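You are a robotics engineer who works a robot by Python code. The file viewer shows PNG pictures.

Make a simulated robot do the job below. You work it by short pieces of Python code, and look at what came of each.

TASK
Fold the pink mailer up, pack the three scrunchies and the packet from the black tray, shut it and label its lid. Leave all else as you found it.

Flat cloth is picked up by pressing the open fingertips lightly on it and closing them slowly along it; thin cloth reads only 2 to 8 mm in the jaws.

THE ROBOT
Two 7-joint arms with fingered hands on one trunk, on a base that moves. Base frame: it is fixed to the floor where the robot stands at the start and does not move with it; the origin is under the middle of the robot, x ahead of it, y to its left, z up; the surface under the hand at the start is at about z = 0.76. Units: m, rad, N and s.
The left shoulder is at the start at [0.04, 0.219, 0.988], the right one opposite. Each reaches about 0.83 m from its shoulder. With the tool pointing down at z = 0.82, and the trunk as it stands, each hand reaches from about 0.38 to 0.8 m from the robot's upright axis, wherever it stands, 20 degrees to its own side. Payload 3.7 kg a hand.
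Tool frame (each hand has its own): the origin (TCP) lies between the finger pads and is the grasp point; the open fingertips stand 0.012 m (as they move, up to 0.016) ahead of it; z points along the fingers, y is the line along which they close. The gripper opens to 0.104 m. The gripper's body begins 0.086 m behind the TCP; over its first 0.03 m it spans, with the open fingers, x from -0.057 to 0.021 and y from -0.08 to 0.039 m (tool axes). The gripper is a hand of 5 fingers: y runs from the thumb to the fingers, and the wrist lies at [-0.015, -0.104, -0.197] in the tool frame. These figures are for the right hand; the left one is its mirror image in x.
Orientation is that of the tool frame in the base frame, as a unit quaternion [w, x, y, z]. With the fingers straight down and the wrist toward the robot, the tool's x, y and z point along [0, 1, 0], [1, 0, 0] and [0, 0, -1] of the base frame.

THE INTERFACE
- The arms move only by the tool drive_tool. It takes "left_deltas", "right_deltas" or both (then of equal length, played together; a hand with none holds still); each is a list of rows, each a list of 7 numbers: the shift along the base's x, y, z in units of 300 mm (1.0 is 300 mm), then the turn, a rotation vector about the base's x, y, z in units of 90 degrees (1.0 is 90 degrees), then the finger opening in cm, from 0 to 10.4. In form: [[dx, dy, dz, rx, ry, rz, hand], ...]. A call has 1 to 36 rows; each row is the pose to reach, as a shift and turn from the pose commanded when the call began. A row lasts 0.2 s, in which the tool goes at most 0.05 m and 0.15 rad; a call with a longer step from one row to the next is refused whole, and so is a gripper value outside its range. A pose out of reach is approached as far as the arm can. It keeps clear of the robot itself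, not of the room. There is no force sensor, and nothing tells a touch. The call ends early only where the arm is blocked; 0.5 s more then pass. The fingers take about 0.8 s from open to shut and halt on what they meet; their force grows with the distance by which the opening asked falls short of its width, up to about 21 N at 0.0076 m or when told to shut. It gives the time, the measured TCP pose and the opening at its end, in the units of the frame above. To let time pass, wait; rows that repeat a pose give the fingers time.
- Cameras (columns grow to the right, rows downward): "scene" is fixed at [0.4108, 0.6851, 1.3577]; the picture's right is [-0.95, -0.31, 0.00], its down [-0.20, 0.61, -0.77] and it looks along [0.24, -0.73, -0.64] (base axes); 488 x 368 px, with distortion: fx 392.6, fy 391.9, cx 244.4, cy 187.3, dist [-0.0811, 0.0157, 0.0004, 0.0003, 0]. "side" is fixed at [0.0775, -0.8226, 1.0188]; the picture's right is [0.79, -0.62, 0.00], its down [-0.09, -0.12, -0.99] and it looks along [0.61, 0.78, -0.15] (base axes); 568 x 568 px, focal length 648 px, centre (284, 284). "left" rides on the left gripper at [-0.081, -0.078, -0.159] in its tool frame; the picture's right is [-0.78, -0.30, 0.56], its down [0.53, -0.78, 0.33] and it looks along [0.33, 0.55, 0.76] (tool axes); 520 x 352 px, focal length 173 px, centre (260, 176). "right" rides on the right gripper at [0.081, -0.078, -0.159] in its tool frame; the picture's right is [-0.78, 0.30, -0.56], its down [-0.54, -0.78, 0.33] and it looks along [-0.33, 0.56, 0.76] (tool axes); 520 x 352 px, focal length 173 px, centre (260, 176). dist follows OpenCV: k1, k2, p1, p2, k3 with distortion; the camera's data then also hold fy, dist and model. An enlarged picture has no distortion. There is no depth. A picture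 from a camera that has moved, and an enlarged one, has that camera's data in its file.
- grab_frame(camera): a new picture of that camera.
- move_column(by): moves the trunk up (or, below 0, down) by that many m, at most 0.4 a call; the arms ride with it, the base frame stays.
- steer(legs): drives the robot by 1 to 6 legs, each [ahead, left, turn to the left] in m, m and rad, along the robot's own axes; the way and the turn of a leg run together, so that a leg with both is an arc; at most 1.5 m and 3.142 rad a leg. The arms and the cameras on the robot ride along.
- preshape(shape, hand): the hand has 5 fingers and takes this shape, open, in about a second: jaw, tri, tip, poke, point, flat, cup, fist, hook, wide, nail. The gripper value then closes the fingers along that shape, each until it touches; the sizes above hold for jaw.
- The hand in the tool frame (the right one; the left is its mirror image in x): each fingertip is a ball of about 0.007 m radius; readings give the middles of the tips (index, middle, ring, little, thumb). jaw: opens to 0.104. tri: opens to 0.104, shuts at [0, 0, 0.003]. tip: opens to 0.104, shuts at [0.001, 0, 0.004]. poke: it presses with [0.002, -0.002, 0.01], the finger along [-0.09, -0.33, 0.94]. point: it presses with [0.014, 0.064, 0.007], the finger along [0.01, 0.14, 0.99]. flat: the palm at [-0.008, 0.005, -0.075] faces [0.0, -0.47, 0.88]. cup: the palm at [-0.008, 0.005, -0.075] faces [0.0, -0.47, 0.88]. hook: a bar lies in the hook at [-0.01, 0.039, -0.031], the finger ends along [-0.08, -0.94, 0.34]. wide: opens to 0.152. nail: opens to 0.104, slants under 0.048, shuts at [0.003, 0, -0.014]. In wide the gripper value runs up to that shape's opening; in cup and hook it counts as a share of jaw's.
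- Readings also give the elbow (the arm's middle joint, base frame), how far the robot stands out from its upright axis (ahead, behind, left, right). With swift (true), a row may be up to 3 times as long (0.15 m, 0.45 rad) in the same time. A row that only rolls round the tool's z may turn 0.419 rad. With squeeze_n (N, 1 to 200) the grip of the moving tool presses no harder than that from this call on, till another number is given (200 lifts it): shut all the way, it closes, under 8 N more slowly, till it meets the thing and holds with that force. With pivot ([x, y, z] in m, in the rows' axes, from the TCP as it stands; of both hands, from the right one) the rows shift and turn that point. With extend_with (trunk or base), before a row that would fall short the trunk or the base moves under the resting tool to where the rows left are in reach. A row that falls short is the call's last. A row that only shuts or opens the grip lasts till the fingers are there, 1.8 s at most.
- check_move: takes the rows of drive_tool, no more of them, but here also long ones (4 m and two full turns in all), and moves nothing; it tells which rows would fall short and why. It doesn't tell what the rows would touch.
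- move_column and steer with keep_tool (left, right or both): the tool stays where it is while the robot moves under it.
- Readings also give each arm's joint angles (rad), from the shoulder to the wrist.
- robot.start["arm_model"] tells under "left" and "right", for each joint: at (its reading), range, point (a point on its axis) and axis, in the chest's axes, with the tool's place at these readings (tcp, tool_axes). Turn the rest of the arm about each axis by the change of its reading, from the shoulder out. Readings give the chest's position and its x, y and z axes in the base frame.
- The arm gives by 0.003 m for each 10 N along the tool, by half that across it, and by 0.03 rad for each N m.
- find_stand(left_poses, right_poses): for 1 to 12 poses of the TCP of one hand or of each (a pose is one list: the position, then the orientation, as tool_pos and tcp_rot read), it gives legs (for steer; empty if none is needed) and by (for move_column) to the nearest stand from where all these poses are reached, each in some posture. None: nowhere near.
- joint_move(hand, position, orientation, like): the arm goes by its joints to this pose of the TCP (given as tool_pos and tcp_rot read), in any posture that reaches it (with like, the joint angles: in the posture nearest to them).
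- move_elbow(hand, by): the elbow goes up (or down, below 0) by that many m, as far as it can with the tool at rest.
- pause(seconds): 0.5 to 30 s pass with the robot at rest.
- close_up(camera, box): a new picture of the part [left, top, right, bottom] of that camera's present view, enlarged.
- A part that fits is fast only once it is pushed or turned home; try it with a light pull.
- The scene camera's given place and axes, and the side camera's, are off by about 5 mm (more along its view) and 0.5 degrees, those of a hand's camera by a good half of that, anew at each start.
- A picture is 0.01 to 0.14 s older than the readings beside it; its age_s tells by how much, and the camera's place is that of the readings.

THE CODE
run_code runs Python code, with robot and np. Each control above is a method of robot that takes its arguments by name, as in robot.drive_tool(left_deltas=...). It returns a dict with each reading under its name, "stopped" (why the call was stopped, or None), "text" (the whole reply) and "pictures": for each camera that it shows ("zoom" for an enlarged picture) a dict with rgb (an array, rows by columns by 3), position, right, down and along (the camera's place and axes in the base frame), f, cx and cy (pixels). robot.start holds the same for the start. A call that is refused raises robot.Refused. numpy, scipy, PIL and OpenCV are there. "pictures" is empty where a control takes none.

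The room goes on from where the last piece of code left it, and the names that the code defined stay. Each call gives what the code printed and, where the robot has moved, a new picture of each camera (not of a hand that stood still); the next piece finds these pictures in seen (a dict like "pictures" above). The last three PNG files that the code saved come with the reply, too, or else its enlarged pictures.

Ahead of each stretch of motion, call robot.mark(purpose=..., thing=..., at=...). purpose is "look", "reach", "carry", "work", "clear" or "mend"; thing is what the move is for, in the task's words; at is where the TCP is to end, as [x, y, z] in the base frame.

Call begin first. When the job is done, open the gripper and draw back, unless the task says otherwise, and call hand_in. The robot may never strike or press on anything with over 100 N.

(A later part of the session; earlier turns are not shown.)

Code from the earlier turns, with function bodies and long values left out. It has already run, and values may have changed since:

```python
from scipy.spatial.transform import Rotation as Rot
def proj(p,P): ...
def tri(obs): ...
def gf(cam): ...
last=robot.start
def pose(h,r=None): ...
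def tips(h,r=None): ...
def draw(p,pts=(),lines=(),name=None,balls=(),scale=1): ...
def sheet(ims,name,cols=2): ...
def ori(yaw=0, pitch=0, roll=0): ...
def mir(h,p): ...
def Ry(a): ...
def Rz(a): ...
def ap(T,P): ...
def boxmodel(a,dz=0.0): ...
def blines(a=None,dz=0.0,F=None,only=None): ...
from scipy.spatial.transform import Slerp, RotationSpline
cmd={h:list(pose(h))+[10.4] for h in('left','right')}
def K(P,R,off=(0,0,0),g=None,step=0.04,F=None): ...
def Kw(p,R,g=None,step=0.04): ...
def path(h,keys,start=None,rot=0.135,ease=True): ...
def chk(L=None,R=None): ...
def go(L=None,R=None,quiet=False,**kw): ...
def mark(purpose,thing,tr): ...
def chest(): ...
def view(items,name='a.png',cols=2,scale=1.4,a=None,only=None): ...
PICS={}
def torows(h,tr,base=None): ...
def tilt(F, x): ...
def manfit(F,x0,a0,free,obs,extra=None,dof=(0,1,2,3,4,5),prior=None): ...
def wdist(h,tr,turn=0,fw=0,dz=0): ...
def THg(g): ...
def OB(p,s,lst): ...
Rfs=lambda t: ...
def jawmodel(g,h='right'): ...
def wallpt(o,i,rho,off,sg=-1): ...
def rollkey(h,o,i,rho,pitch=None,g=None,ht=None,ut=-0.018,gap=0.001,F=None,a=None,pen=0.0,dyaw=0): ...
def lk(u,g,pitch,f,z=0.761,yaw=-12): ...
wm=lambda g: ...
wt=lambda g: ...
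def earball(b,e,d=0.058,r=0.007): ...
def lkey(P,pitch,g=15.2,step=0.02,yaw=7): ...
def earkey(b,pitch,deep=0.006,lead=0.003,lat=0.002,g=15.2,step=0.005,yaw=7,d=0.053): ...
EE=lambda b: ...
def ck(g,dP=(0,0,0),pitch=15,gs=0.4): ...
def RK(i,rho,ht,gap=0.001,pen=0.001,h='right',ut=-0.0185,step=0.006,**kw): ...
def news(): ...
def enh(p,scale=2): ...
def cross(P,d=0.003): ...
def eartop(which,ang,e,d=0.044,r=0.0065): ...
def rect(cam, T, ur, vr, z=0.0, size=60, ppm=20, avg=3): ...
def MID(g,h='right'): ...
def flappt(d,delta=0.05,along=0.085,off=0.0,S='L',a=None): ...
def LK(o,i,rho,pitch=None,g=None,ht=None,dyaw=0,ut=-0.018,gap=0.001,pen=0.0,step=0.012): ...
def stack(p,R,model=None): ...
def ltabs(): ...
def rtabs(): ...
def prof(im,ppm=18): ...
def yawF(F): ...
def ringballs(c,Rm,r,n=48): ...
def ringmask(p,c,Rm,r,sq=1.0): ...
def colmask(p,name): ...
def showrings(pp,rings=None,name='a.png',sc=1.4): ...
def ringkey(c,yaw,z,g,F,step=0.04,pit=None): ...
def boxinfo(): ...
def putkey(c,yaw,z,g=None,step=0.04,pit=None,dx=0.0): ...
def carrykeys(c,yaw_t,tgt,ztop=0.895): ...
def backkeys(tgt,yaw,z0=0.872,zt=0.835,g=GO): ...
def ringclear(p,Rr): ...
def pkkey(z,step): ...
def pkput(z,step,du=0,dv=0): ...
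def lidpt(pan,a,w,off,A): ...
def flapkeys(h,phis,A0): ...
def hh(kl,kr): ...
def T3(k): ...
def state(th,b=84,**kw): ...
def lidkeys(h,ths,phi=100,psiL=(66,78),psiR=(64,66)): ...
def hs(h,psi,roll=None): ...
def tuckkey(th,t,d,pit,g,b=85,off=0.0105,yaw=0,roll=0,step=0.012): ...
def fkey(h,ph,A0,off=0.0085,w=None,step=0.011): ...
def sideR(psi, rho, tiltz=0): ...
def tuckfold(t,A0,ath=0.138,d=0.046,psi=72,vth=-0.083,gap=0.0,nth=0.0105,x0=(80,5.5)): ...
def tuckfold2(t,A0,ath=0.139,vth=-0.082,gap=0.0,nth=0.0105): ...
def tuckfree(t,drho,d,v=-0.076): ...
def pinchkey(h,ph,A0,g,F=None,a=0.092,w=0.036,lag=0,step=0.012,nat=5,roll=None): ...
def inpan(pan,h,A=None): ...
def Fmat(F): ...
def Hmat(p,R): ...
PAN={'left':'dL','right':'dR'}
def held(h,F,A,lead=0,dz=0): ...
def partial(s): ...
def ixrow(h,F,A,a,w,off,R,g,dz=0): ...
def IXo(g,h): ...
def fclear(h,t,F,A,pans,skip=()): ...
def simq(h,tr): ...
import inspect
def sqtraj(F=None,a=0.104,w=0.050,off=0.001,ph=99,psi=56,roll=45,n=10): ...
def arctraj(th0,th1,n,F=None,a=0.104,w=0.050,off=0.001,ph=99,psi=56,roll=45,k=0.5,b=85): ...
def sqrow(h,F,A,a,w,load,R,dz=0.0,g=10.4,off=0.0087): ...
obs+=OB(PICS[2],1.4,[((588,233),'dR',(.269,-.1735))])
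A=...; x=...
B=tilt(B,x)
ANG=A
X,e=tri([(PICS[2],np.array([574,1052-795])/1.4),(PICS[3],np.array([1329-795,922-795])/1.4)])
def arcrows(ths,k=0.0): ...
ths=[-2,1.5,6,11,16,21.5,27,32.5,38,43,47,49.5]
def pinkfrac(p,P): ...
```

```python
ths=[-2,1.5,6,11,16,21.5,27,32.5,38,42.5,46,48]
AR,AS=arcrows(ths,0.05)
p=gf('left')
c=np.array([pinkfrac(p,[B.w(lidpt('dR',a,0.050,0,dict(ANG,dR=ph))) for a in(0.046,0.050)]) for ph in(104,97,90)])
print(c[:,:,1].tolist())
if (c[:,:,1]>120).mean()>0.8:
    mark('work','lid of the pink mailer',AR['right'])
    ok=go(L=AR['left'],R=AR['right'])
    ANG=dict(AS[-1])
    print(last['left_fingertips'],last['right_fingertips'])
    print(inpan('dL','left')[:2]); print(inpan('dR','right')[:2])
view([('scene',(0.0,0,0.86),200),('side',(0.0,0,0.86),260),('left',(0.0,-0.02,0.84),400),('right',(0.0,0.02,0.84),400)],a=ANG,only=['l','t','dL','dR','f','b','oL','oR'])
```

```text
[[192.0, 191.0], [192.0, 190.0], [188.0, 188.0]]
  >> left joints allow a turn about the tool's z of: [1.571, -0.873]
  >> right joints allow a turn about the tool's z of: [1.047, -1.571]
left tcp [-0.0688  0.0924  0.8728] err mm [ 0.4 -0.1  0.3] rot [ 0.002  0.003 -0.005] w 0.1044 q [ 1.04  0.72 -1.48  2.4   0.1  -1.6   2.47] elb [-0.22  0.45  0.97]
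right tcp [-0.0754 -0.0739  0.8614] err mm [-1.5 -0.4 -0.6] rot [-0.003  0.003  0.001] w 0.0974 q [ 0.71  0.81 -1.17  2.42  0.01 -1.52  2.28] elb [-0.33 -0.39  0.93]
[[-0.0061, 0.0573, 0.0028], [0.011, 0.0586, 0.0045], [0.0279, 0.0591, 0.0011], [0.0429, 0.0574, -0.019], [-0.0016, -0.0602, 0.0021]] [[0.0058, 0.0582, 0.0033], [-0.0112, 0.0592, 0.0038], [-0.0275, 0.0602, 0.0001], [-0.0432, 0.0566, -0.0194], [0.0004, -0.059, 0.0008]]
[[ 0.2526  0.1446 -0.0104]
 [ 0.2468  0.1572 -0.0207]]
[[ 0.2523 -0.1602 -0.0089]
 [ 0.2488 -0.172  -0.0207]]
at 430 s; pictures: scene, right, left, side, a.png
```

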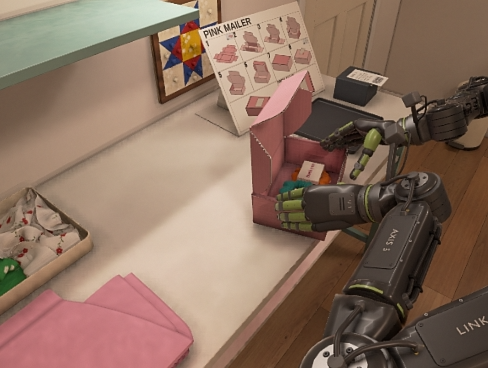

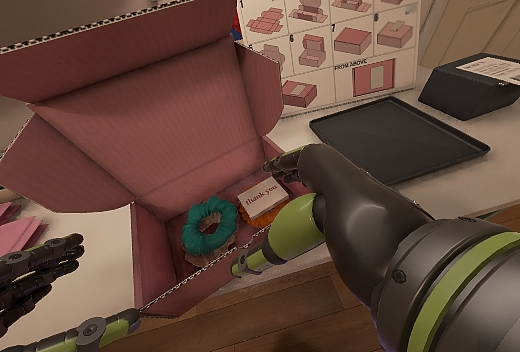

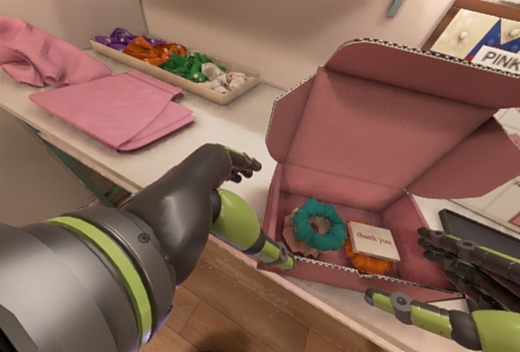

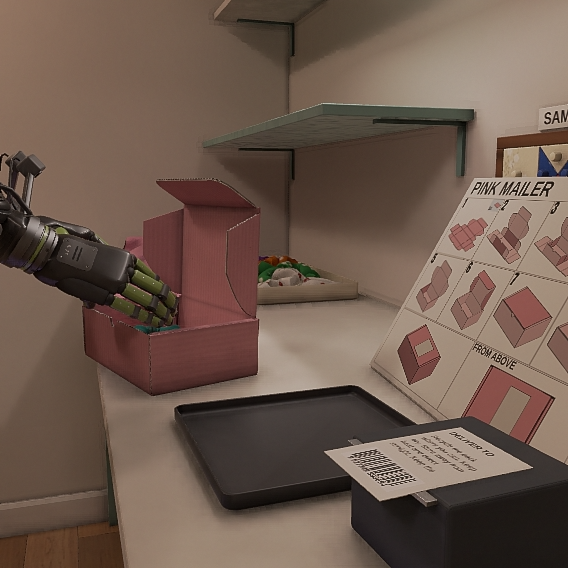

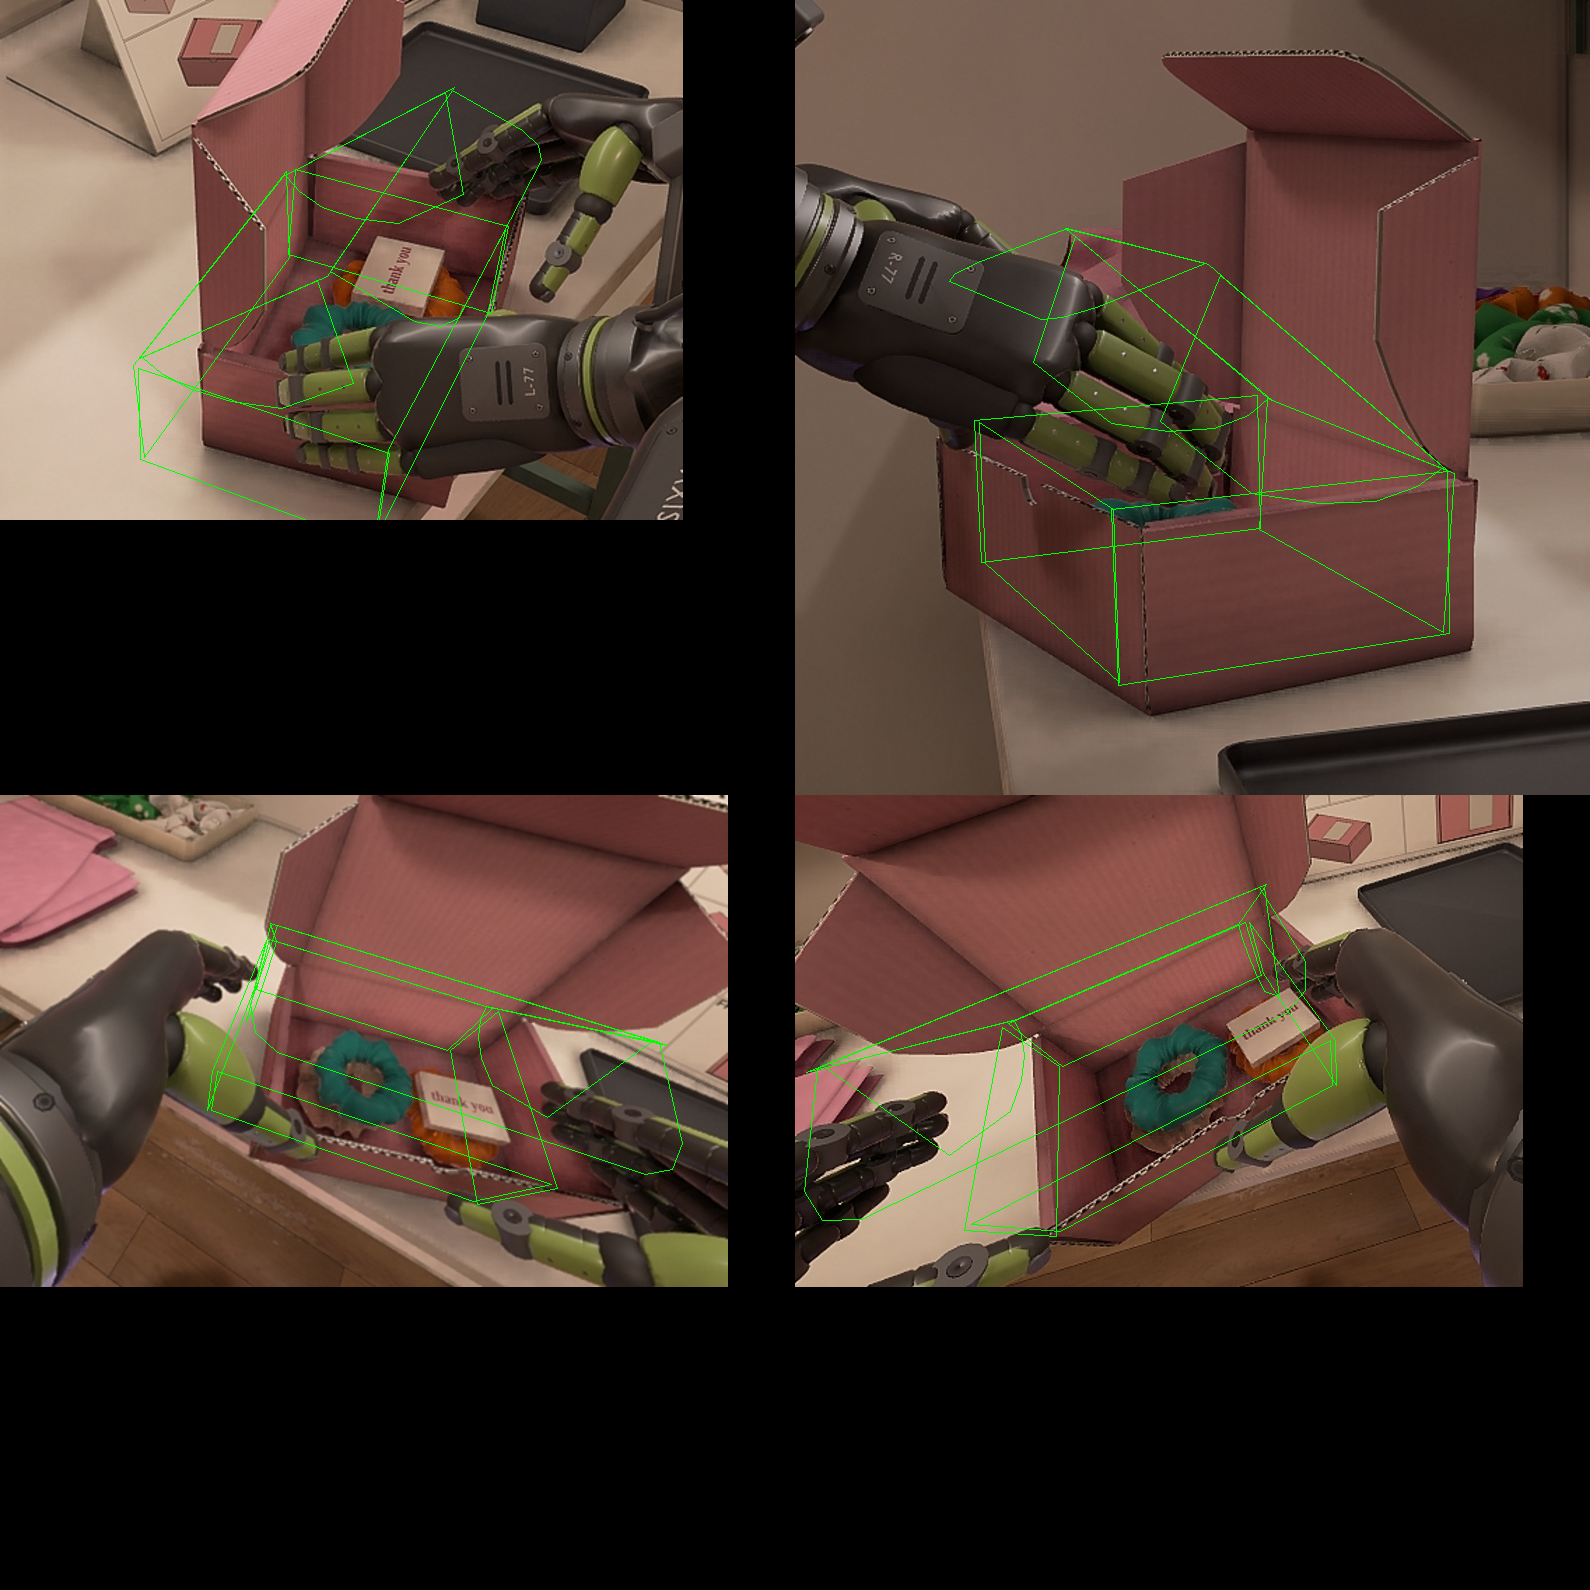

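```python
ANG=state(-4,b=85,dL=50,dR=65)
obs=OB(PICS[1],1.4,[((355,713),'oR',(-.0776,-.1195)),((350,525),'oR',(-.0776,-.195)),((675,649),'oR',(.0776,-.1195)),((680,482),'oR',(.0776,-.195)),((152,589),'oL',(-.0776,.1195)),((683,140),'l',(.300,-.1093)),((455,130),'l',(.300,.1093)),((329,181),'dL',(.269,.1735)),((585,211),'dR',(.269,-.1735)),((582,340),'dR',(.215,-.1735)),((374,54),'t',(.369,.085))])
obs+=OB(PICS[0],1.4,[((194,125),'l',(.300,.1093)),((204,346),'l',(.150,.1093)),((206,443),'oL',(.0776,.1195)),((445,504),'oL',(-.0776,.1195)),((264,228),'dL',(.269,.1735)),((266,318),'dL',(.215,.1735))])
obs+=OB(PICS[2],1.4,[((283,58),'dL',(.269,.1735)),((268,128),'dL',(.215,.1735))])
x,A=manfit(B,[-0.01,-0.04,0,0,0,10],dict(ANG),['l','dR','dL','t'],obs,dof=(0,1,5),prior={'dL':100,'dR':100})
B=tilt(B,x); ANG=A; boxinfo()
print(np.round(B.l(tips('left')),3)); print(np.round(B.l(tips('right')),3))
view([('scene',(0.0,0,0.86),200),('side',(0.0,0,0.86),260),('left',(0.0,-0.02,0.84),400),('right',(0.0,0.02,0.84),400)],a=ANG,only=['l','t','dL','dR','f','b','oL','oR'])
```

```text
x [-0.0154 -0.0376  0.      0.      0.      6.6671] {'l': 1.3, 'dR': 73.8, 'dL': 51.6, 't': 58.7} res mm [ 0.2  1.4 -0.4  3.   1.3  0.1 -1.5  0.6 -0.6  0.5  2.4  1.6  0.3  0.3  2.   1.3  0.3  1.5 -0.6  1.9 -0.1 -0.  -1.4  0.9 -0.2 -0.9 -1.5  1.1  1.8
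  2.2 -1.4  1.  -1.7 -2.8 -0.6  2.6 -2.4  6.7]
box [-0.0217 -0.105   0.7615] 21.0 margins [0.059, -0.017]
[[ 0.016  0.155  0.877]
 [ 0.013  0.166  0.864]
 [ 0.007  0.179  0.854]
 [-0.006  0.2    0.857]
 [-0.091  0.106  0.87 ]]
[[-0.021 -0.069  0.865]
 [-0.029 -0.077  0.853]
 [-0.038 -0.087  0.843]
 [-0.059 -0.101  0.845]
 [-0.102  0.016  0.859]]
at 434 s; pictures: a.png
```

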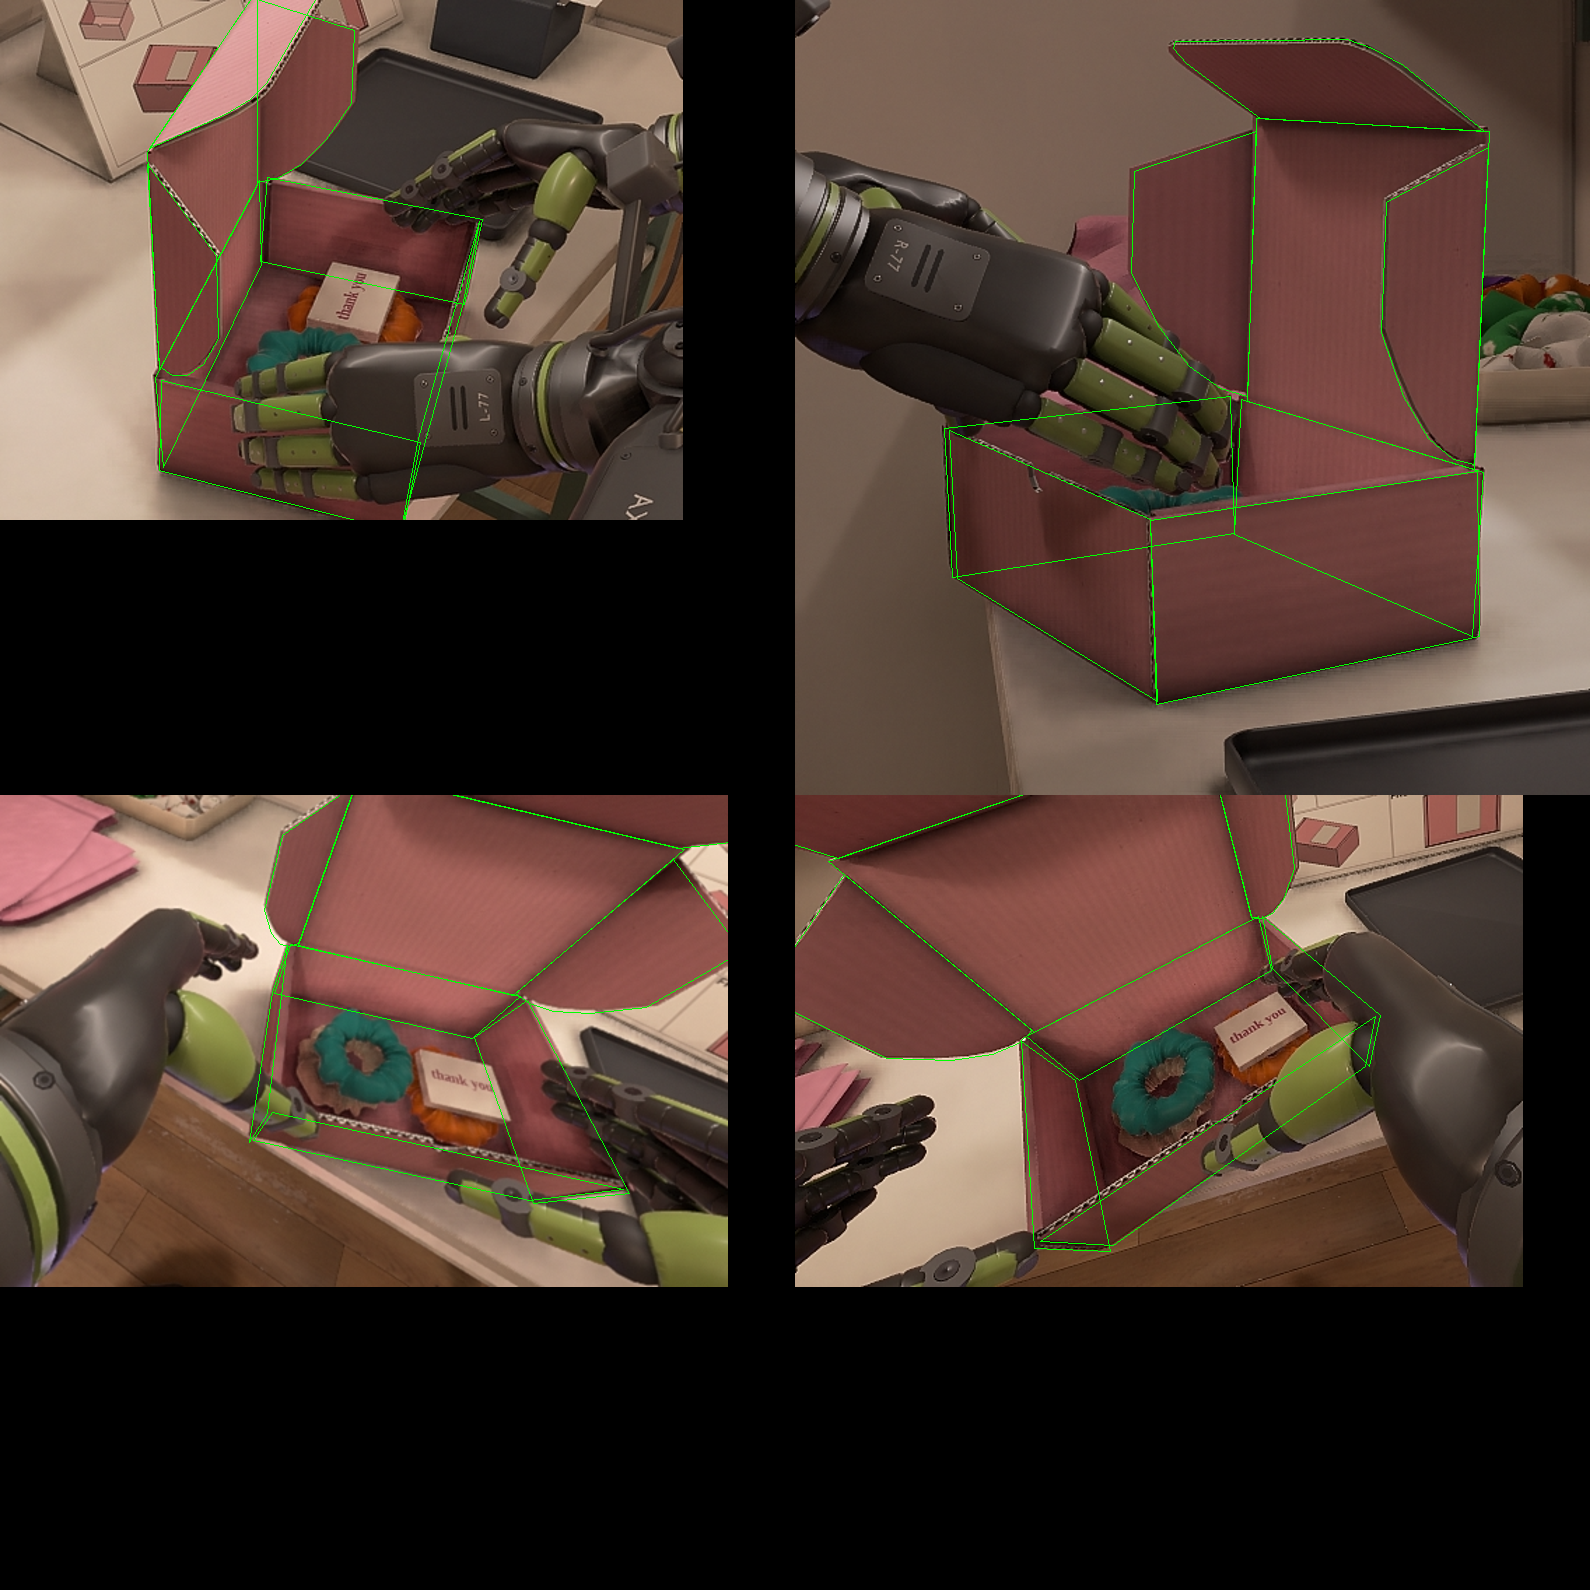

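```python
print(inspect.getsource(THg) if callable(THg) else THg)
print(B.l(chest()[0]))
SG={'left':-1,'right':1}
def DR(h,th,yaw=20,roll=45,k=1.0,pitch=0): return Ry(-k*th)@ori(SG[h]*yaw,pitch,SG[h]*roll)
def THo(g,h): return np.array(mir(h,[0,-g/200-0.0075,0.0025]))
def drow(h,A,w,g,R,a=0.100,off=0.0092,F=None,dz=0):
    return T3(K(lidpt(PAN[h],a,w,off,A)+[0,0,dz],R,THo(g,h),g=g,F=F))
DW={'left':0.047,'right':0.034}; DPH={'left':110,'right':112}; DG={'left':4.7,'right':3.4}
for yaw,roll,k in((20,45,1),(20,55,1),(20,45,0.7),(25,35,1)):
  print('yaw',yaw,'roll',roll,'k',k)
  for h in('left','right'):
    T=[];C=[]
    A=dict(ANG); pre=drow(h,A,DW[h]+0.006,DG[h]+1,DR(h,-4,yaw,roll,k),off=0.03)
    for th in(-4,10,25,40,55):
        A=state(th,b=85,dL=DPH['left'],dR=DPH['right']); t=drow(h,A,DW[h],DG[h],DR(h,th,yaw,roll,k)); T.append(t)
        C.append(fclear(h,t,B,A,['o'+h[0].upper(),'t','l',PAN[h]],('ix','th')))
        if th in(-4,55): print('  ',h,th,'ix in lid',np.round(ap(np.linalg.inv(boxmodel(A)['l'][0]),B.l(t[0]+t[1]@IXo(DG[h],h))),4),C[-1])
    tr=path(h,[Kw(cmd[h][0]+[0,0,0.05],cmd[h][1],g=8),Kw(pre[0],pre[1],g=pre[2])])+T
    Q,E=simq(h,tr); print('  ',np.round(Q[-6],2),np.round(Q[-5],2),np.round(Q[-1],2),'q6',np.round([Q[:,5].min(),Q[:,5].max()],2),'q4',round(Q[:,3].max(),2),round(E,4))
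```

```text
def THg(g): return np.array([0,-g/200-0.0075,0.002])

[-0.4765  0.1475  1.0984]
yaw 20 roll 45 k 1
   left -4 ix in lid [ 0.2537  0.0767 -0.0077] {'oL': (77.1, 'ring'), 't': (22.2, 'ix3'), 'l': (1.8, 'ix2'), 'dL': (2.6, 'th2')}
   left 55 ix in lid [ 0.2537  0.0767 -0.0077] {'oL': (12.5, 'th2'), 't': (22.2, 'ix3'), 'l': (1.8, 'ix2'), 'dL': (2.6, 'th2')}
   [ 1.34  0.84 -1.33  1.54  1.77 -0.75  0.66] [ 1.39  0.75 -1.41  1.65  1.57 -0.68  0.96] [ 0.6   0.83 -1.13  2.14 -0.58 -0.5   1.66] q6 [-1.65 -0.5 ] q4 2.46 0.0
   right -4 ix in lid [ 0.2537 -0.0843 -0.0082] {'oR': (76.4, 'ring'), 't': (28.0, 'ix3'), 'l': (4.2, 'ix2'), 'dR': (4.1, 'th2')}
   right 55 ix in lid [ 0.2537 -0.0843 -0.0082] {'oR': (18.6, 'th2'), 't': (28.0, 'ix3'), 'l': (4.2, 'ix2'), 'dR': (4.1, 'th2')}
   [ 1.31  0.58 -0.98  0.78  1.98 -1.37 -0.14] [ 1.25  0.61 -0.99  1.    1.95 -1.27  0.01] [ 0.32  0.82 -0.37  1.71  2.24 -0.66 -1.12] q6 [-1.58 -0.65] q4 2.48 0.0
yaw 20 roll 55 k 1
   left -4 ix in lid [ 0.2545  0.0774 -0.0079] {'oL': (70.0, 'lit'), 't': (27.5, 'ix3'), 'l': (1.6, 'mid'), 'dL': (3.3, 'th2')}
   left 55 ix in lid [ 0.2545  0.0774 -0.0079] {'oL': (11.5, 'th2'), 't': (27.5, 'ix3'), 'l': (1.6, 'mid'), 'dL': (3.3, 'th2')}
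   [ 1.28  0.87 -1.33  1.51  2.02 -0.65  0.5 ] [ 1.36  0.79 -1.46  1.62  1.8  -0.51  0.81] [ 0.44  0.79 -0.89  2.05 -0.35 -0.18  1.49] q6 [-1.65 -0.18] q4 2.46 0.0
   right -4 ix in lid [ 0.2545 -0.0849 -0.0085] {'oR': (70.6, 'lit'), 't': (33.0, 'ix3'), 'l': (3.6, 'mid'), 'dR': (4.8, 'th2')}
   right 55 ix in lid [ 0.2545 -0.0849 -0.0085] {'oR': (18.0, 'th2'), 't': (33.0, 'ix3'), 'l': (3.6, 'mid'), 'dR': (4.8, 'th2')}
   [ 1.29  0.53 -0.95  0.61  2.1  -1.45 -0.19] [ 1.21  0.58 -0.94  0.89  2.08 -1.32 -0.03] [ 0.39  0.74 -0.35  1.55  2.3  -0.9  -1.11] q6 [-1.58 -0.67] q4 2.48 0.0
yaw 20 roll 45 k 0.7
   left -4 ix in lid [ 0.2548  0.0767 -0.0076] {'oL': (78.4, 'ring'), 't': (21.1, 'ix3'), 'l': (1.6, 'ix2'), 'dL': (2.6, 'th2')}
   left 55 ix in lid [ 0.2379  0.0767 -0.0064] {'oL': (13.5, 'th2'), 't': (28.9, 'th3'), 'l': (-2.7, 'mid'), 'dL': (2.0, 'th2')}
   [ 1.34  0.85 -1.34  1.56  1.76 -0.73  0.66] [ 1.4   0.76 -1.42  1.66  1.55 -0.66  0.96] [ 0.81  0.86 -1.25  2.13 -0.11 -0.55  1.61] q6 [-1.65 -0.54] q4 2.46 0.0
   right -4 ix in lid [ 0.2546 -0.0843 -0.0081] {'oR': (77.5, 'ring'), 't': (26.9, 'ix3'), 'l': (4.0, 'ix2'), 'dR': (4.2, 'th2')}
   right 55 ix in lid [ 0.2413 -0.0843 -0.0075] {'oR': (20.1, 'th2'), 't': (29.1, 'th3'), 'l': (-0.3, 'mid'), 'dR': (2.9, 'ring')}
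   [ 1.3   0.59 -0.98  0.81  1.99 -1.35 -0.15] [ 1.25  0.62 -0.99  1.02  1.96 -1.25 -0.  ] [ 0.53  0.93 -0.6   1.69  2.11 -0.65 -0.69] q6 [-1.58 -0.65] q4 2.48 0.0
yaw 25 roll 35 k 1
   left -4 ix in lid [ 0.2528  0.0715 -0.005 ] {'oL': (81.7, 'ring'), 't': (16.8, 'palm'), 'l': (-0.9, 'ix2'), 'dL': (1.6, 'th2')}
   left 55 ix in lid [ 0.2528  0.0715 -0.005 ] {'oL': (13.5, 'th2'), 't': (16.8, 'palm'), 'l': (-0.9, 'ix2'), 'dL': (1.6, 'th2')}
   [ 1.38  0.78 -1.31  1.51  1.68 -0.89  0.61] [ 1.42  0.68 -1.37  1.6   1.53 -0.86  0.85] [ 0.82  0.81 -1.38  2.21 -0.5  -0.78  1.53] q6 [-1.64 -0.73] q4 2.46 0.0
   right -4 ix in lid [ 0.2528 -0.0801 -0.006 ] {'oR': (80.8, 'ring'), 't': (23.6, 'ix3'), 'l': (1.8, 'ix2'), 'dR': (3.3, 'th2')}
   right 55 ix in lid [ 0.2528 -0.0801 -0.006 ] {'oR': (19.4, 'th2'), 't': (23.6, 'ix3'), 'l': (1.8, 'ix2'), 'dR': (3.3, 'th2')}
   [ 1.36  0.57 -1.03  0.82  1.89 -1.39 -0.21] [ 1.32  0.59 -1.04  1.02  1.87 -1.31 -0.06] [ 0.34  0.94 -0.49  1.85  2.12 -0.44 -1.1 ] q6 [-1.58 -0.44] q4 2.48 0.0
at 434 s; pictures: none, as the robot has not moved
```

```python
DY={'left':16,'right':13}; DRO={'left':48,'right':45}
def DRh(h,th,k=1.0): return DR(h,th,DY[h],DRO[h],k)
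TH0=ANG['b']+ANG['l']-90
ALLP=['f','oL','oR','iL','iR','l','t','dL','dR','b']
def minclear(h,tr,A,skip=(),pans=ALLP,F=None):
    out=[]
    for t in tr:
        c=fclear(h,t,F or B,A,pans,skip); k=min(c,key=lambda k:c[k][0]); out.append((k,)+c[k])
    return out
PRE={h:drow(h,ANG,DW[h]+0.002,DG[h]+1.2,DRh(h,TH0),off=0.024) for h in PAN}
def mid(h,s,P,g):
    R=Slerp([0,1],Rot.from_matrix([cmd[h][1],PRE[h][1]]))(s).as_matrix(); return Kw(B.w(P),R,g=g)
print({h:(np.round(B.l(cmd[h][0]),3),np.round(B.l(PRE[h][0]),3)) for h in PAN})
L=path('left',[mid('left',0.25,(-0.022,0.178,0.895),9.0),mid('left',0.7,(0.045,0.192,0.928),6.8),Kw(*PRE['left'][:2],g=PRE['left'][2],step=0.025)])
R=path('right',[mid('right',0.12,(-0.068,-0.060,0.895),9.5),mid('right',0.5,(-0.015,-0.150,0.925),7.0),mid('right',0.85,(0.055,-0.160,0.933),5.2),Kw(*PRE['right'][:2],g=PRE['right'][2],step=0.025)])
print(len(L),len(R))
print(minclear('left',L,ANG)); print(minclear('right',R,ANG))
for h,T in(('left',L),('right',R)):
    Q,E=simq(h,T); print(h,np.round(Q[-1],2),np.round(Q.max(0),2),np.round(Q.min(0),2),round(E,4),wdist(h,T))
chk(L,R)
for h in PAN:
    A=state(TH0,b=85,dL=DPH['left'],dR=DPH['right']); t=drow(h,A,DW[h],DG[h],DRh(h,TH0))
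    print(h,np.round(ap(np.linalg.inv(boxmodel(A)['l'][0]),B.l(np.array([mir(h,x) for x in([0.006,DG[h]/200+0.007,0.0035],[-0.011,DG[h]/200+0.007,0.004],[-0.0275,DG[h]/200+0.008,0])])@t[1].T+t[0])),4))
```

```text
{'left': (array([-0.038,  0.135,  0.873]), array([0.102, 0.15 , 0.936])), 'right': (array([-0.062, -0.029,  0.862]), array([ 0.091, -0.137,  0.937]))}
8 9
[('dL', 24.6, 'ix'), ('dL', 28.9, 'ix'), ('dL', 30.2, 'ix'), ('dL', 40.9, 'ix'), ('dL', 40.0, 'th'), ('dL', 26.9, 'th'), ('dL', 17.8, 'th'), ('dL', 15.1, 'th')]
[('iR', 19.6, 'lit'), ('oR', 38.5, 'ring'), ('dR', 20.0, 'ix'), ('dR', 19.6, 'ix'), ('dR', 23.5, 'ix'), ('dR', 28.7, 'ix'), ('dR', 24.2, 'th'), ('dR', 20.1, 'th'), ('dR', 14.5, 'th')]
left [ 1.38  0.87 -1.42  1.59  1.74 -0.63  0.79] [ 1.4   1.13 -1.36  2.43  1.74 -0.56  2.41] [ 1.04  0.86 -1.48  1.59  0.15 -1.43  0.79] 0.0 [0.251 0.257 0.288 0.332 0.372 0.406 0.438 0.456]
right [ 1.27  0.67 -1.03  0.97  1.97 -1.21  0.02] [ 1.27  1.28 -1.    2.46  1.97 -0.64  2.23] [ 0.73  0.67 -1.1   0.97  0.14 -1.41  0.02] 0.0 [0.244 0.251 0.296 0.353 0.403 0.456 0.508 0.542 0.559]
9 rows; every row is in reach
left fingertips at the last pose, as now bent (base frame): [[0.654, 0.115, 0.935], [0.656, 0.126, 0.922], [0.661, 0.138, 0.911], [0.667, 0.163, 0.913], [0.543, 0.155, 0.939]]
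right fingertips at the last pose, as now bent (base frame): [[0.636, -0.129, 0.936], [0.638, -0.14, 0.923], [0.641, -0.154, 0.914], [0.643, -0.178, 0.916], [0.522, -0.157, 0.94]]
left [[ 0.2538  0.0803 -0.0105]
 [ 0.2408  0.0909 -0.0135]
 [ 0.2312  0.1041 -0.0184]]
right [[ 0.2535 -0.0894 -0.0112]
 [ 0.2412 -0.1007 -0.0138]
 [ 0.2323 -0.1146 -0.018 ]]
at 436 s; pictures: scene, side
```

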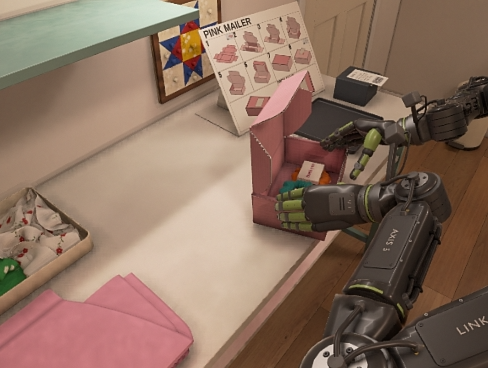

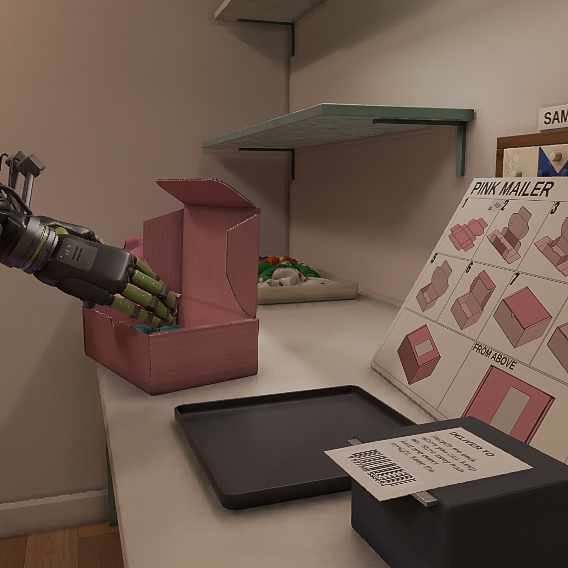

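```python
mark('mend','lid of the pink mailer',R)
ok=go(L=L,R=R)
print(last['left_fingertips'],last['right_fingertips'],[(cmd[h][2],THo(cmd[h][2],h),IXo(cmd[h][2],h)) for h in PAN])
print(inpan('dL','left')[[0,4]]); print(inpan('dR','right')[[0,4]])
view([('scene',(0.03,0,0.89),200),('side',(0.03,-0.05,0.89),260),('left',(0.05,0.08,0.89),400),('right',(0.05,-0.08,0.89),400)],a=ANG,only=['l','t','dL','dR','f','b','oL','oR'])
```

```text
>> left joints allow a turn about the tool's z of: [1.745, -2.269]
  >> right joints allow a turn about the tool's z of: [1.571, -0.524]
left tcp [0.1003 0.1499 0.9363] err mm [-1.2 -0.2  0.4] rot [ 0.001 -0.003  0.001] w 0.0594 q [ 1.42  0.87 -1.47  1.62  1.74 -0.61  0.82] elb [-0.15  0.55  1.06]
right tcp [ 0.0905 -0.1372  0.9369] err mm [-0.8  0.   0.3] rot [ 0.005 -0.003  0.001] w 0.0453 q [ 1.26  0.68 -1.    0.99  1.96 -1.22  0.03] elb [-0.26 -0.3   1.03]
[[-0.0051, 0.0365, 0.0044], [0.0113, 0.0369, 0.0038], [0.0279, 0.0368, -0.0006], [0.0423, 0.0393, -0.0122], [0.0006, -0.0369, 0.0032]] [[0.0061, 0.0282, 0.0035], [-0.0114, 0.0291, 0.004], [-0.0275, 0.0309, -0.0003], [-0.0426, 0.0332, -0.0119], [0.0002, -0.03, 0.0032]] [(5.9, array([-0.    , -0.037 ,  0.0025]), array([-0.006 ,  0.0351,  0.0033])), (4.6, array([ 0.    , -0.0305,  0.0025]), array([0.006 , 0.0292, 0.0033]))]
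[[ 0.253   0.0894 -0.0466]
 [ 0.2493  0.159  -0.023 ]]
[[ 0.254  -0.0872 -0.022 ]
 [ 0.2498 -0.1455 -0.0232]]
at 439 s; pictures: scene, right, left, side, a.png
```

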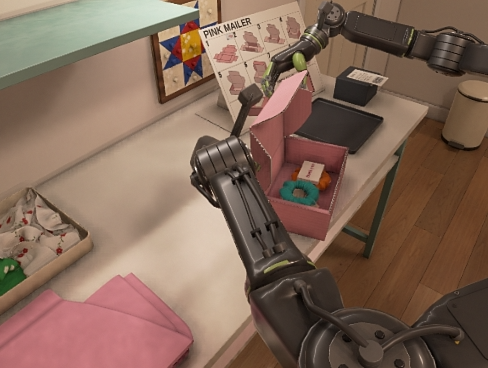

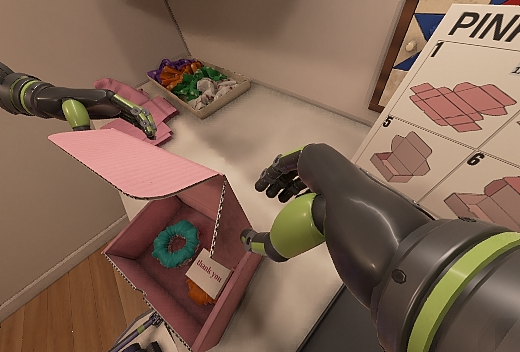

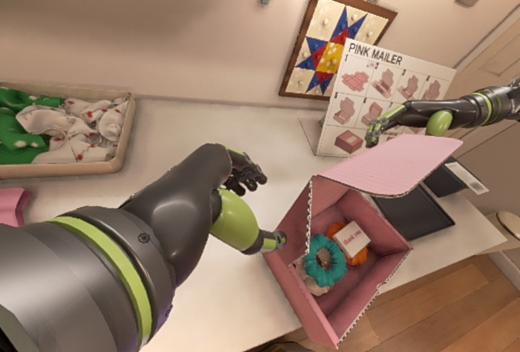

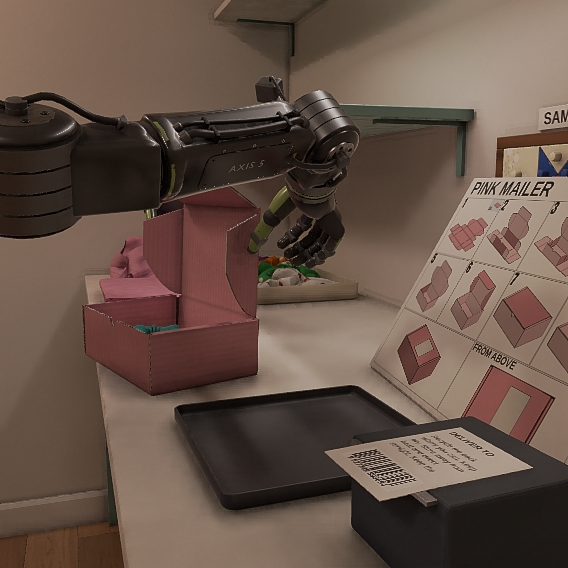

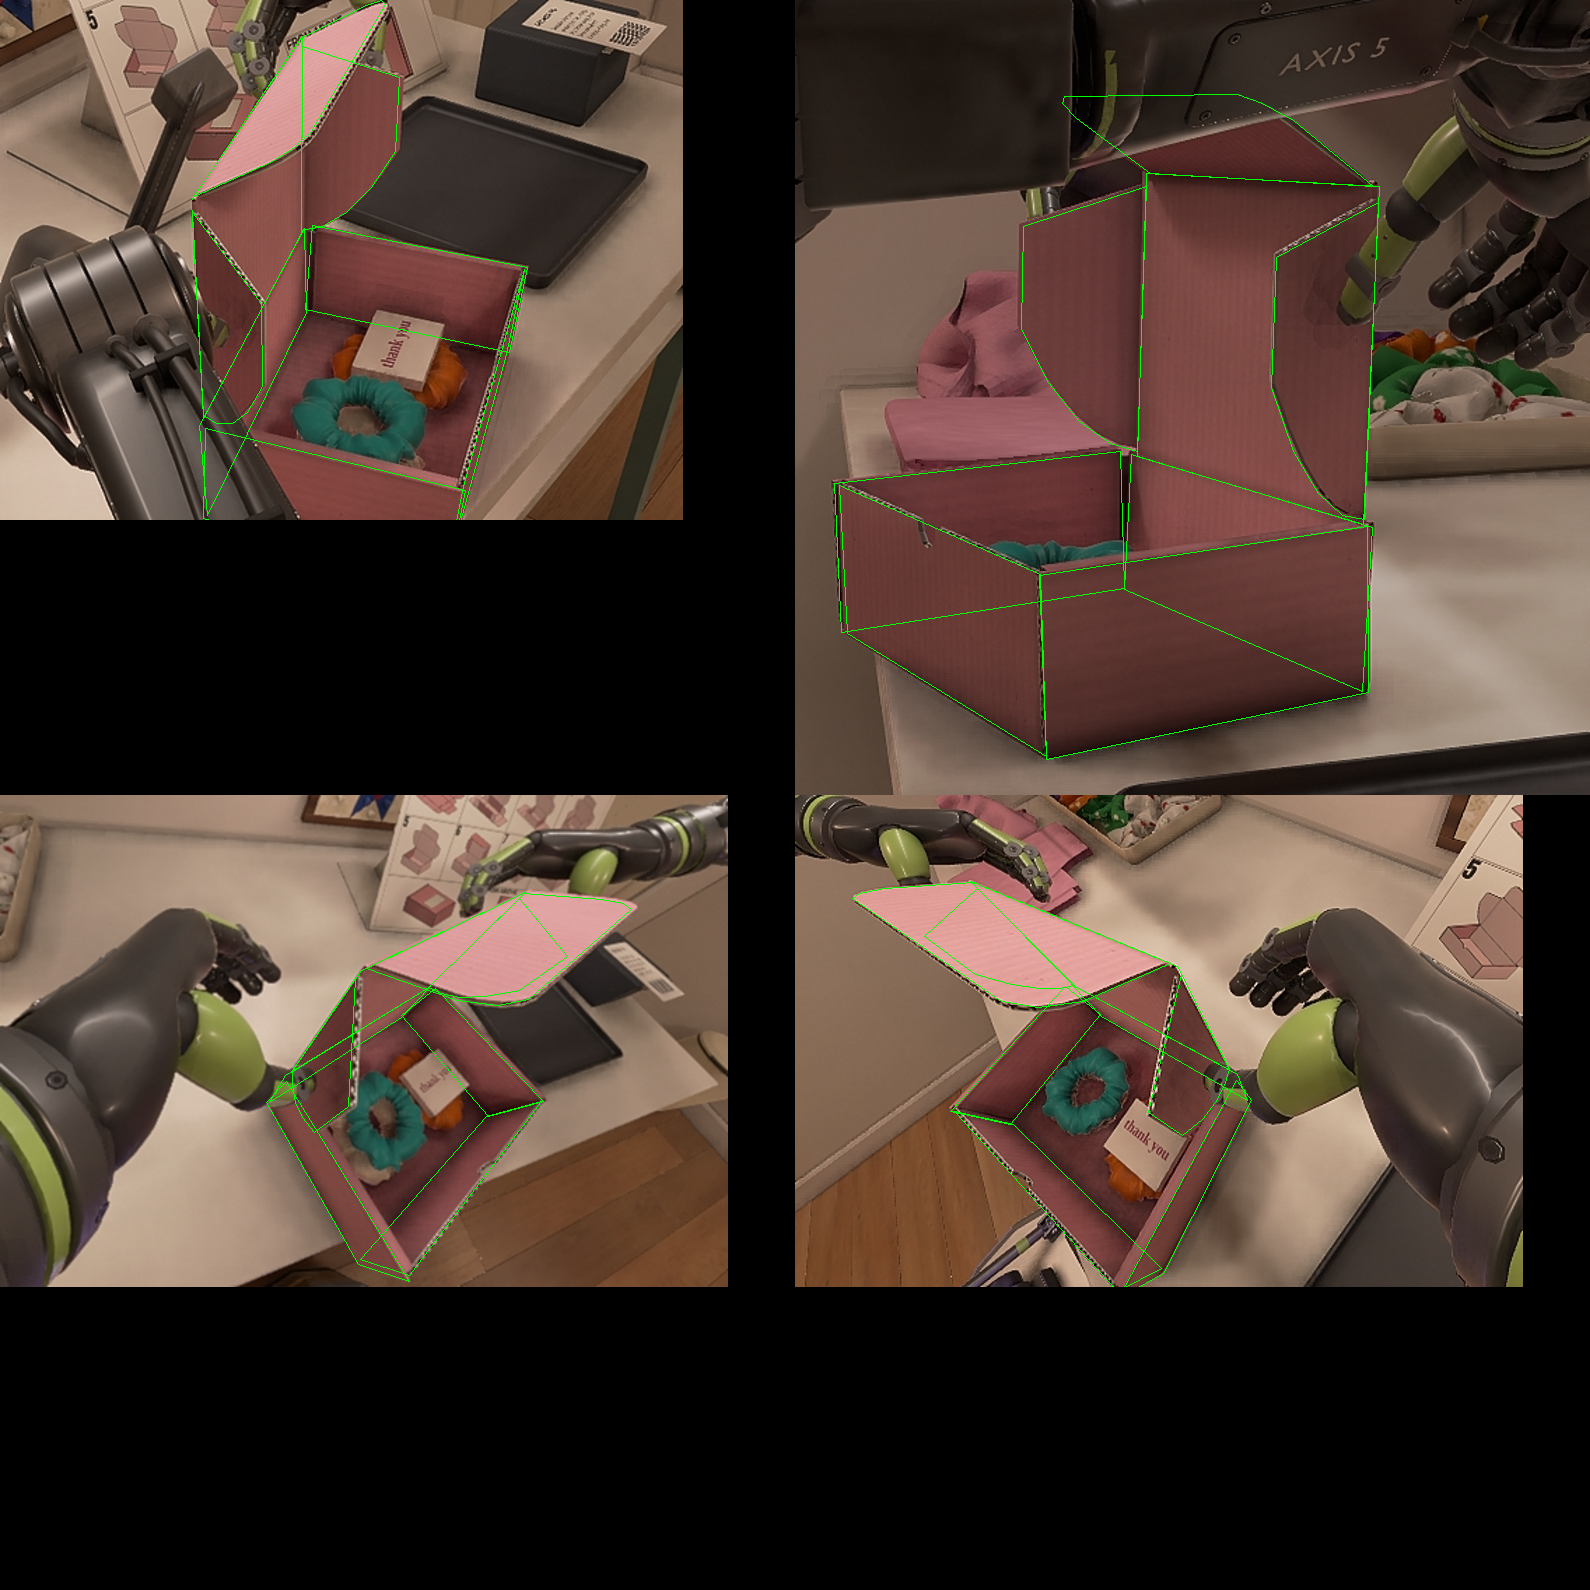

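```python
DG={'left':4.3,'right':3.05}; DW={'left':0.046,'right':0.034}
G0={h:cmd[h][2] for h in PAN}
ss=[0,0.1,0.22,0.35,0.48,0.61,0.73,0.84,0.94,1]
S={h:[] for h in PAN}; SA=[]
for s in ss:
    A=dict(ANG)
    for h in PAN: A[PAN[h]]=ANG[PAN[h]]+(DPH[h]-ANG[PAN[h]])*s
    SA.append(A)
    for h in PAN:
        w=DW[h]+0.005*np.radians(DPH[h]-A[PAN[h]])
        g=float(np.interp(s,[0.48,1],[G0[h],DG[h]]))
        S[h].append(drow(h,A,w,g,DRh(h,TH0),off=0.0092-0.002*s,dz=-0.0005*s))
for h in PAN:
    for t,A in zip(S[h],SA):
        print(h,round(A[PAN[h]]),round(t[2],2),np.round(ap(np.linalg.inv(boxmodel(A)['l'][0]),B.l(t[0]+t[1]@IXo(t[2],h))),4),fclear(h,t,B,A,['l','t',PAN[h]],('th',)))
r=robot.check_move(left_deltas=torows('left',S['left']),right_deltas=torows('right',S['right'])); print(r['text'].split('\n')[0])
```

```text
left 52 5.9 [ 0.2539  0.1239 -0.0337] {'l': (27.5, 'ix'), 't': (50.5, 'ix2'), 'dL': (2.7, 'th2')}
left 57 5.9 [ 0.2539  0.1198 -0.0303] {'l': (22.7, 'ix'), 't': (47.0, 'ix2'), 'dL': (2.7, 'th2')}
left 64 5.9 [ 0.2538  0.1144 -0.0268] {'l': (17.9, 'ix'), 't': (43.5, 'ix2'), 'dL': (2.7, 'th2')}
left 72 5.9 [ 0.2537  0.1083 -0.0238] {'l': (14.4, 'ix'), 't': (40.4, 'ix2'), 'dL': (2.6, 'th2')}
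left 80 5.9 [ 0.2537  0.1018 -0.0217] {'l': (12.4, 'ix'), 't': (38.2, 'ix2'), 'dL': (2.4, 'th2')}
left 87 5.5 [ 0.2536  0.0964 -0.0167] {'l': (7.3, 'ix'), 't': (34.4, 'ix3'), 'dL': (2.2, 'th2')}
left 94 5.13 [ 0.2536  0.0913 -0.013 ] {'l': (3.5, 'ix'), 't': (30.0, 'ix3'), 'dL': (1.9, 'th2')}
left 101 4.79 [ 0.2535  0.0867 -0.0102] {'l': (0.7, 'ix'), 't': (26.8, 'ix3'), 'dL': (1.6, 'th2')}
left 106 4.48 [ 0.2535  0.0827 -0.0081] {'l': (-1.3, 'ix'), 't': (24.4, 'ix3'), 'dL': (1.3, 'th2')}
left 110 4.3 [ 0.2534  0.0804 -0.0072] {'l': (-2.3, 'ix'), 't': (23.4, 'ix3'), 'dL': (1.1, 'th2')}
right 74 4.6 [ 0.2537 -0.1104 -0.0238] {'l': (15.9, 'ix'), 't': (41.6, 'ix2'), 'dR': (2.9, 'th2')}
right 78 4.6 [ 0.2536 -0.1079 -0.0229] {'l': (14.9, 'ix'), 't': (40.6, 'ix2'), 'dR': (2.9, 'th2')}
right 82 4.6 [ 0.2536 -0.1048 -0.022 ] {'l': (14.1, 'ix'), 't': (39.7, 'ix2'), 'dR': (2.9, 'th2')}
right 87 4.6 [ 0.2535 -0.1014 -0.0214] {'l': (13.4, 'ix'), 't': (38.9, 'ix2'), 'dR': (2.8, 'th2')}
right 92 4.6 [ 0.2534 -0.0981 -0.0211] {'l': (13.1, 'ix'), 't': (38.6, 'ix2'), 'dR': (2.7, 'th2')}
right 97 4.21 [ 0.2534 -0.0956 -0.0173] {'l': (9.4, 'ix'), 't': (35.4, 'ix3'), 'dR': (2.6, 'th2')}
right 102 3.85 [ 0.2533 -0.0934 -0.0141] {'l': (6.2, 'ix'), 't': (32.6, 'ix3'), 'dR': (2.5, 'th2')}
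right 106 3.53 [ 0.2533 -0.0914 -0.0114] {'l': (3.4, 'ix'), 't': (30.3, 'ix3'), 'dR': (2.4, 'th2')}
right 110 3.23 [ 0.2532 -0.0896 -0.0091] {'l': (1.1, 'ix'), 't': (28.5, 'ix3'), 'dR': (2.3, 'th2')}
right 112 3.05 [ 0.2532 -0.0886 -0.0078] {'l': (-0.2, 'ix'), 't': (27.5, 'ix3'), 'dR': (2.3, 'th2')}
every row is in reach
at 439 s; pictures: scene, side
```

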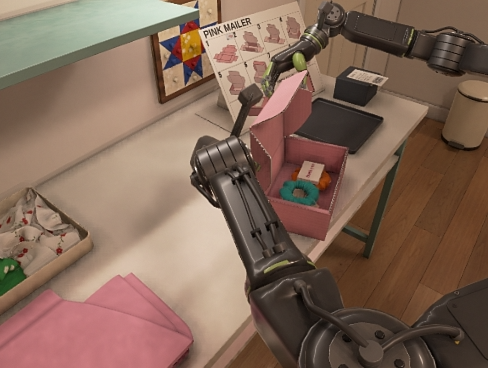

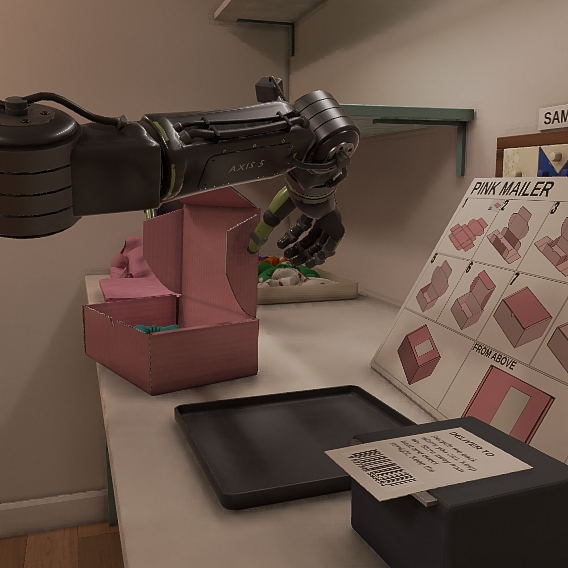

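```python
DG={'left':4.45,'right':3.05}
S={h:[drow(h,ANG,DW[h]+0.001,DG[h],DRh(h,TH0),off=0.015)] for h in PAN}; SA=[dict(ANG)]
for s in ss:
    A=dict(ANG)
    for h in PAN: A[PAN[h]]=ANG[PAN[h]]+(DPH[h]-ANG[PAN[h]])*s
    SA.append(A)
    for h in PAN:
        w=DW[h]+0.0015*np.radians(DPH[h]-A[PAN[h]])
        S[h].append(drow(h,A,w,DG[h],DRh(h,TH0),off=0.0092-0.002*s,dz=-0.0005*s))
for h in PAN:
    print(h,[(round(A[PAN[h]]),round(1000*abs(ap(np.linalg.inv(boxmodel(A)['l'][0]),B.l(t[0]+t[1]@IXo(t[2],h)))[1])),fclear(h,t,B,A,['l'],('th',))['l'][0]) for t,A in zip(S[h],SA)])
mark('work','lid flaps of the pink mailer',S['right'])
ok=go(L=S['left'],R=S['right'])
ANG=dict(SA[-1])
print(last['left_fingertips'],last['right_fingertips'])
print(inpan('dL','left')[4],inpan('l','left')[0]); print(inpan('dR','right')[4],inpan('l','right')[0])
view([('scene',(0.03,0,0.89),200),('side',(0.03,-0.05,0.89),260),('left',(0.05,0.05,0.89),330),('right',(0.05,-0.05,0.89),330)],a=ANG,only=['l','t','dL','dR','f','b','oL','oR'])
```

```text
left [(52, 130, 24.5), (52, 126, 18.7), (57, 122, 13.7), (64, 117, 8.0), (72, 112, 2.9), (80, 105, 0.2), (87, 99, -1.4), (94, 93, -2.1), (101, 88, -2.0), (106, 83, -1.5), (110, 80, -0.9)]
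right [(74, 119, 7.5), (74, 113, 3.5), (78, 111, 1.9), (82, 108, 0.8), (87, 105, -0.1), (92, 102, -0.8), (97, 98, -1.1), (102, 95, -1.1), (106, 93, -0.9), (110, 90, -0.5), (112, 89, -0.2)]
  >> left joints allow a turn about the tool's z of: [0.175, -2.443]
  >> right joints allow a turn about the tool's z of: [1.92, -0.873]
left tcp [0.0739 0.0945 0.9356] err mm [ 1.4  0.6 -1.6] rot [-0.    -0.003 -0.002] w 0.0437 q [ 1.47  0.79 -1.54  1.71  1.49 -0.56  1.14] elb [-0.13  0.53  1.07]
right tcp [ 0.076  -0.1012  0.9374] err mm [-1.4 -1.4  0.4] rot [0.004 0.001 0.002] w 0.0306 q [ 1.23  0.71 -1.02  1.18  1.92 -1.13  0.17] elb [-0.27 -0.31  1.02]
[[-0.0061, 0.0298, 0.0037], [0.0105, 0.0301, 0.0045], [0.0266, 0.0307, -0.0004], [0.0423, 0.0318, -0.0119], [-0.0031, -0.0254, 0.0023]] [[0.0061, 0.0214, 0.0041], [-0.0108, 0.0215, 0.0037], [-0.0274, 0.0232, -0.0003], [-0.0434, 0.0244, -0.0117], [0.0032, -0.0217, 0.0035]]
[ 0.2503  0.1512 -0.0032] [ 0.2518  0.0797 -0.0117]
[ 0.2514 -0.1449 -0.006 ] [ 0.253  -0.0893 -0.0061]
at 441 s; pictures: scene, right, left, side, a.png
```

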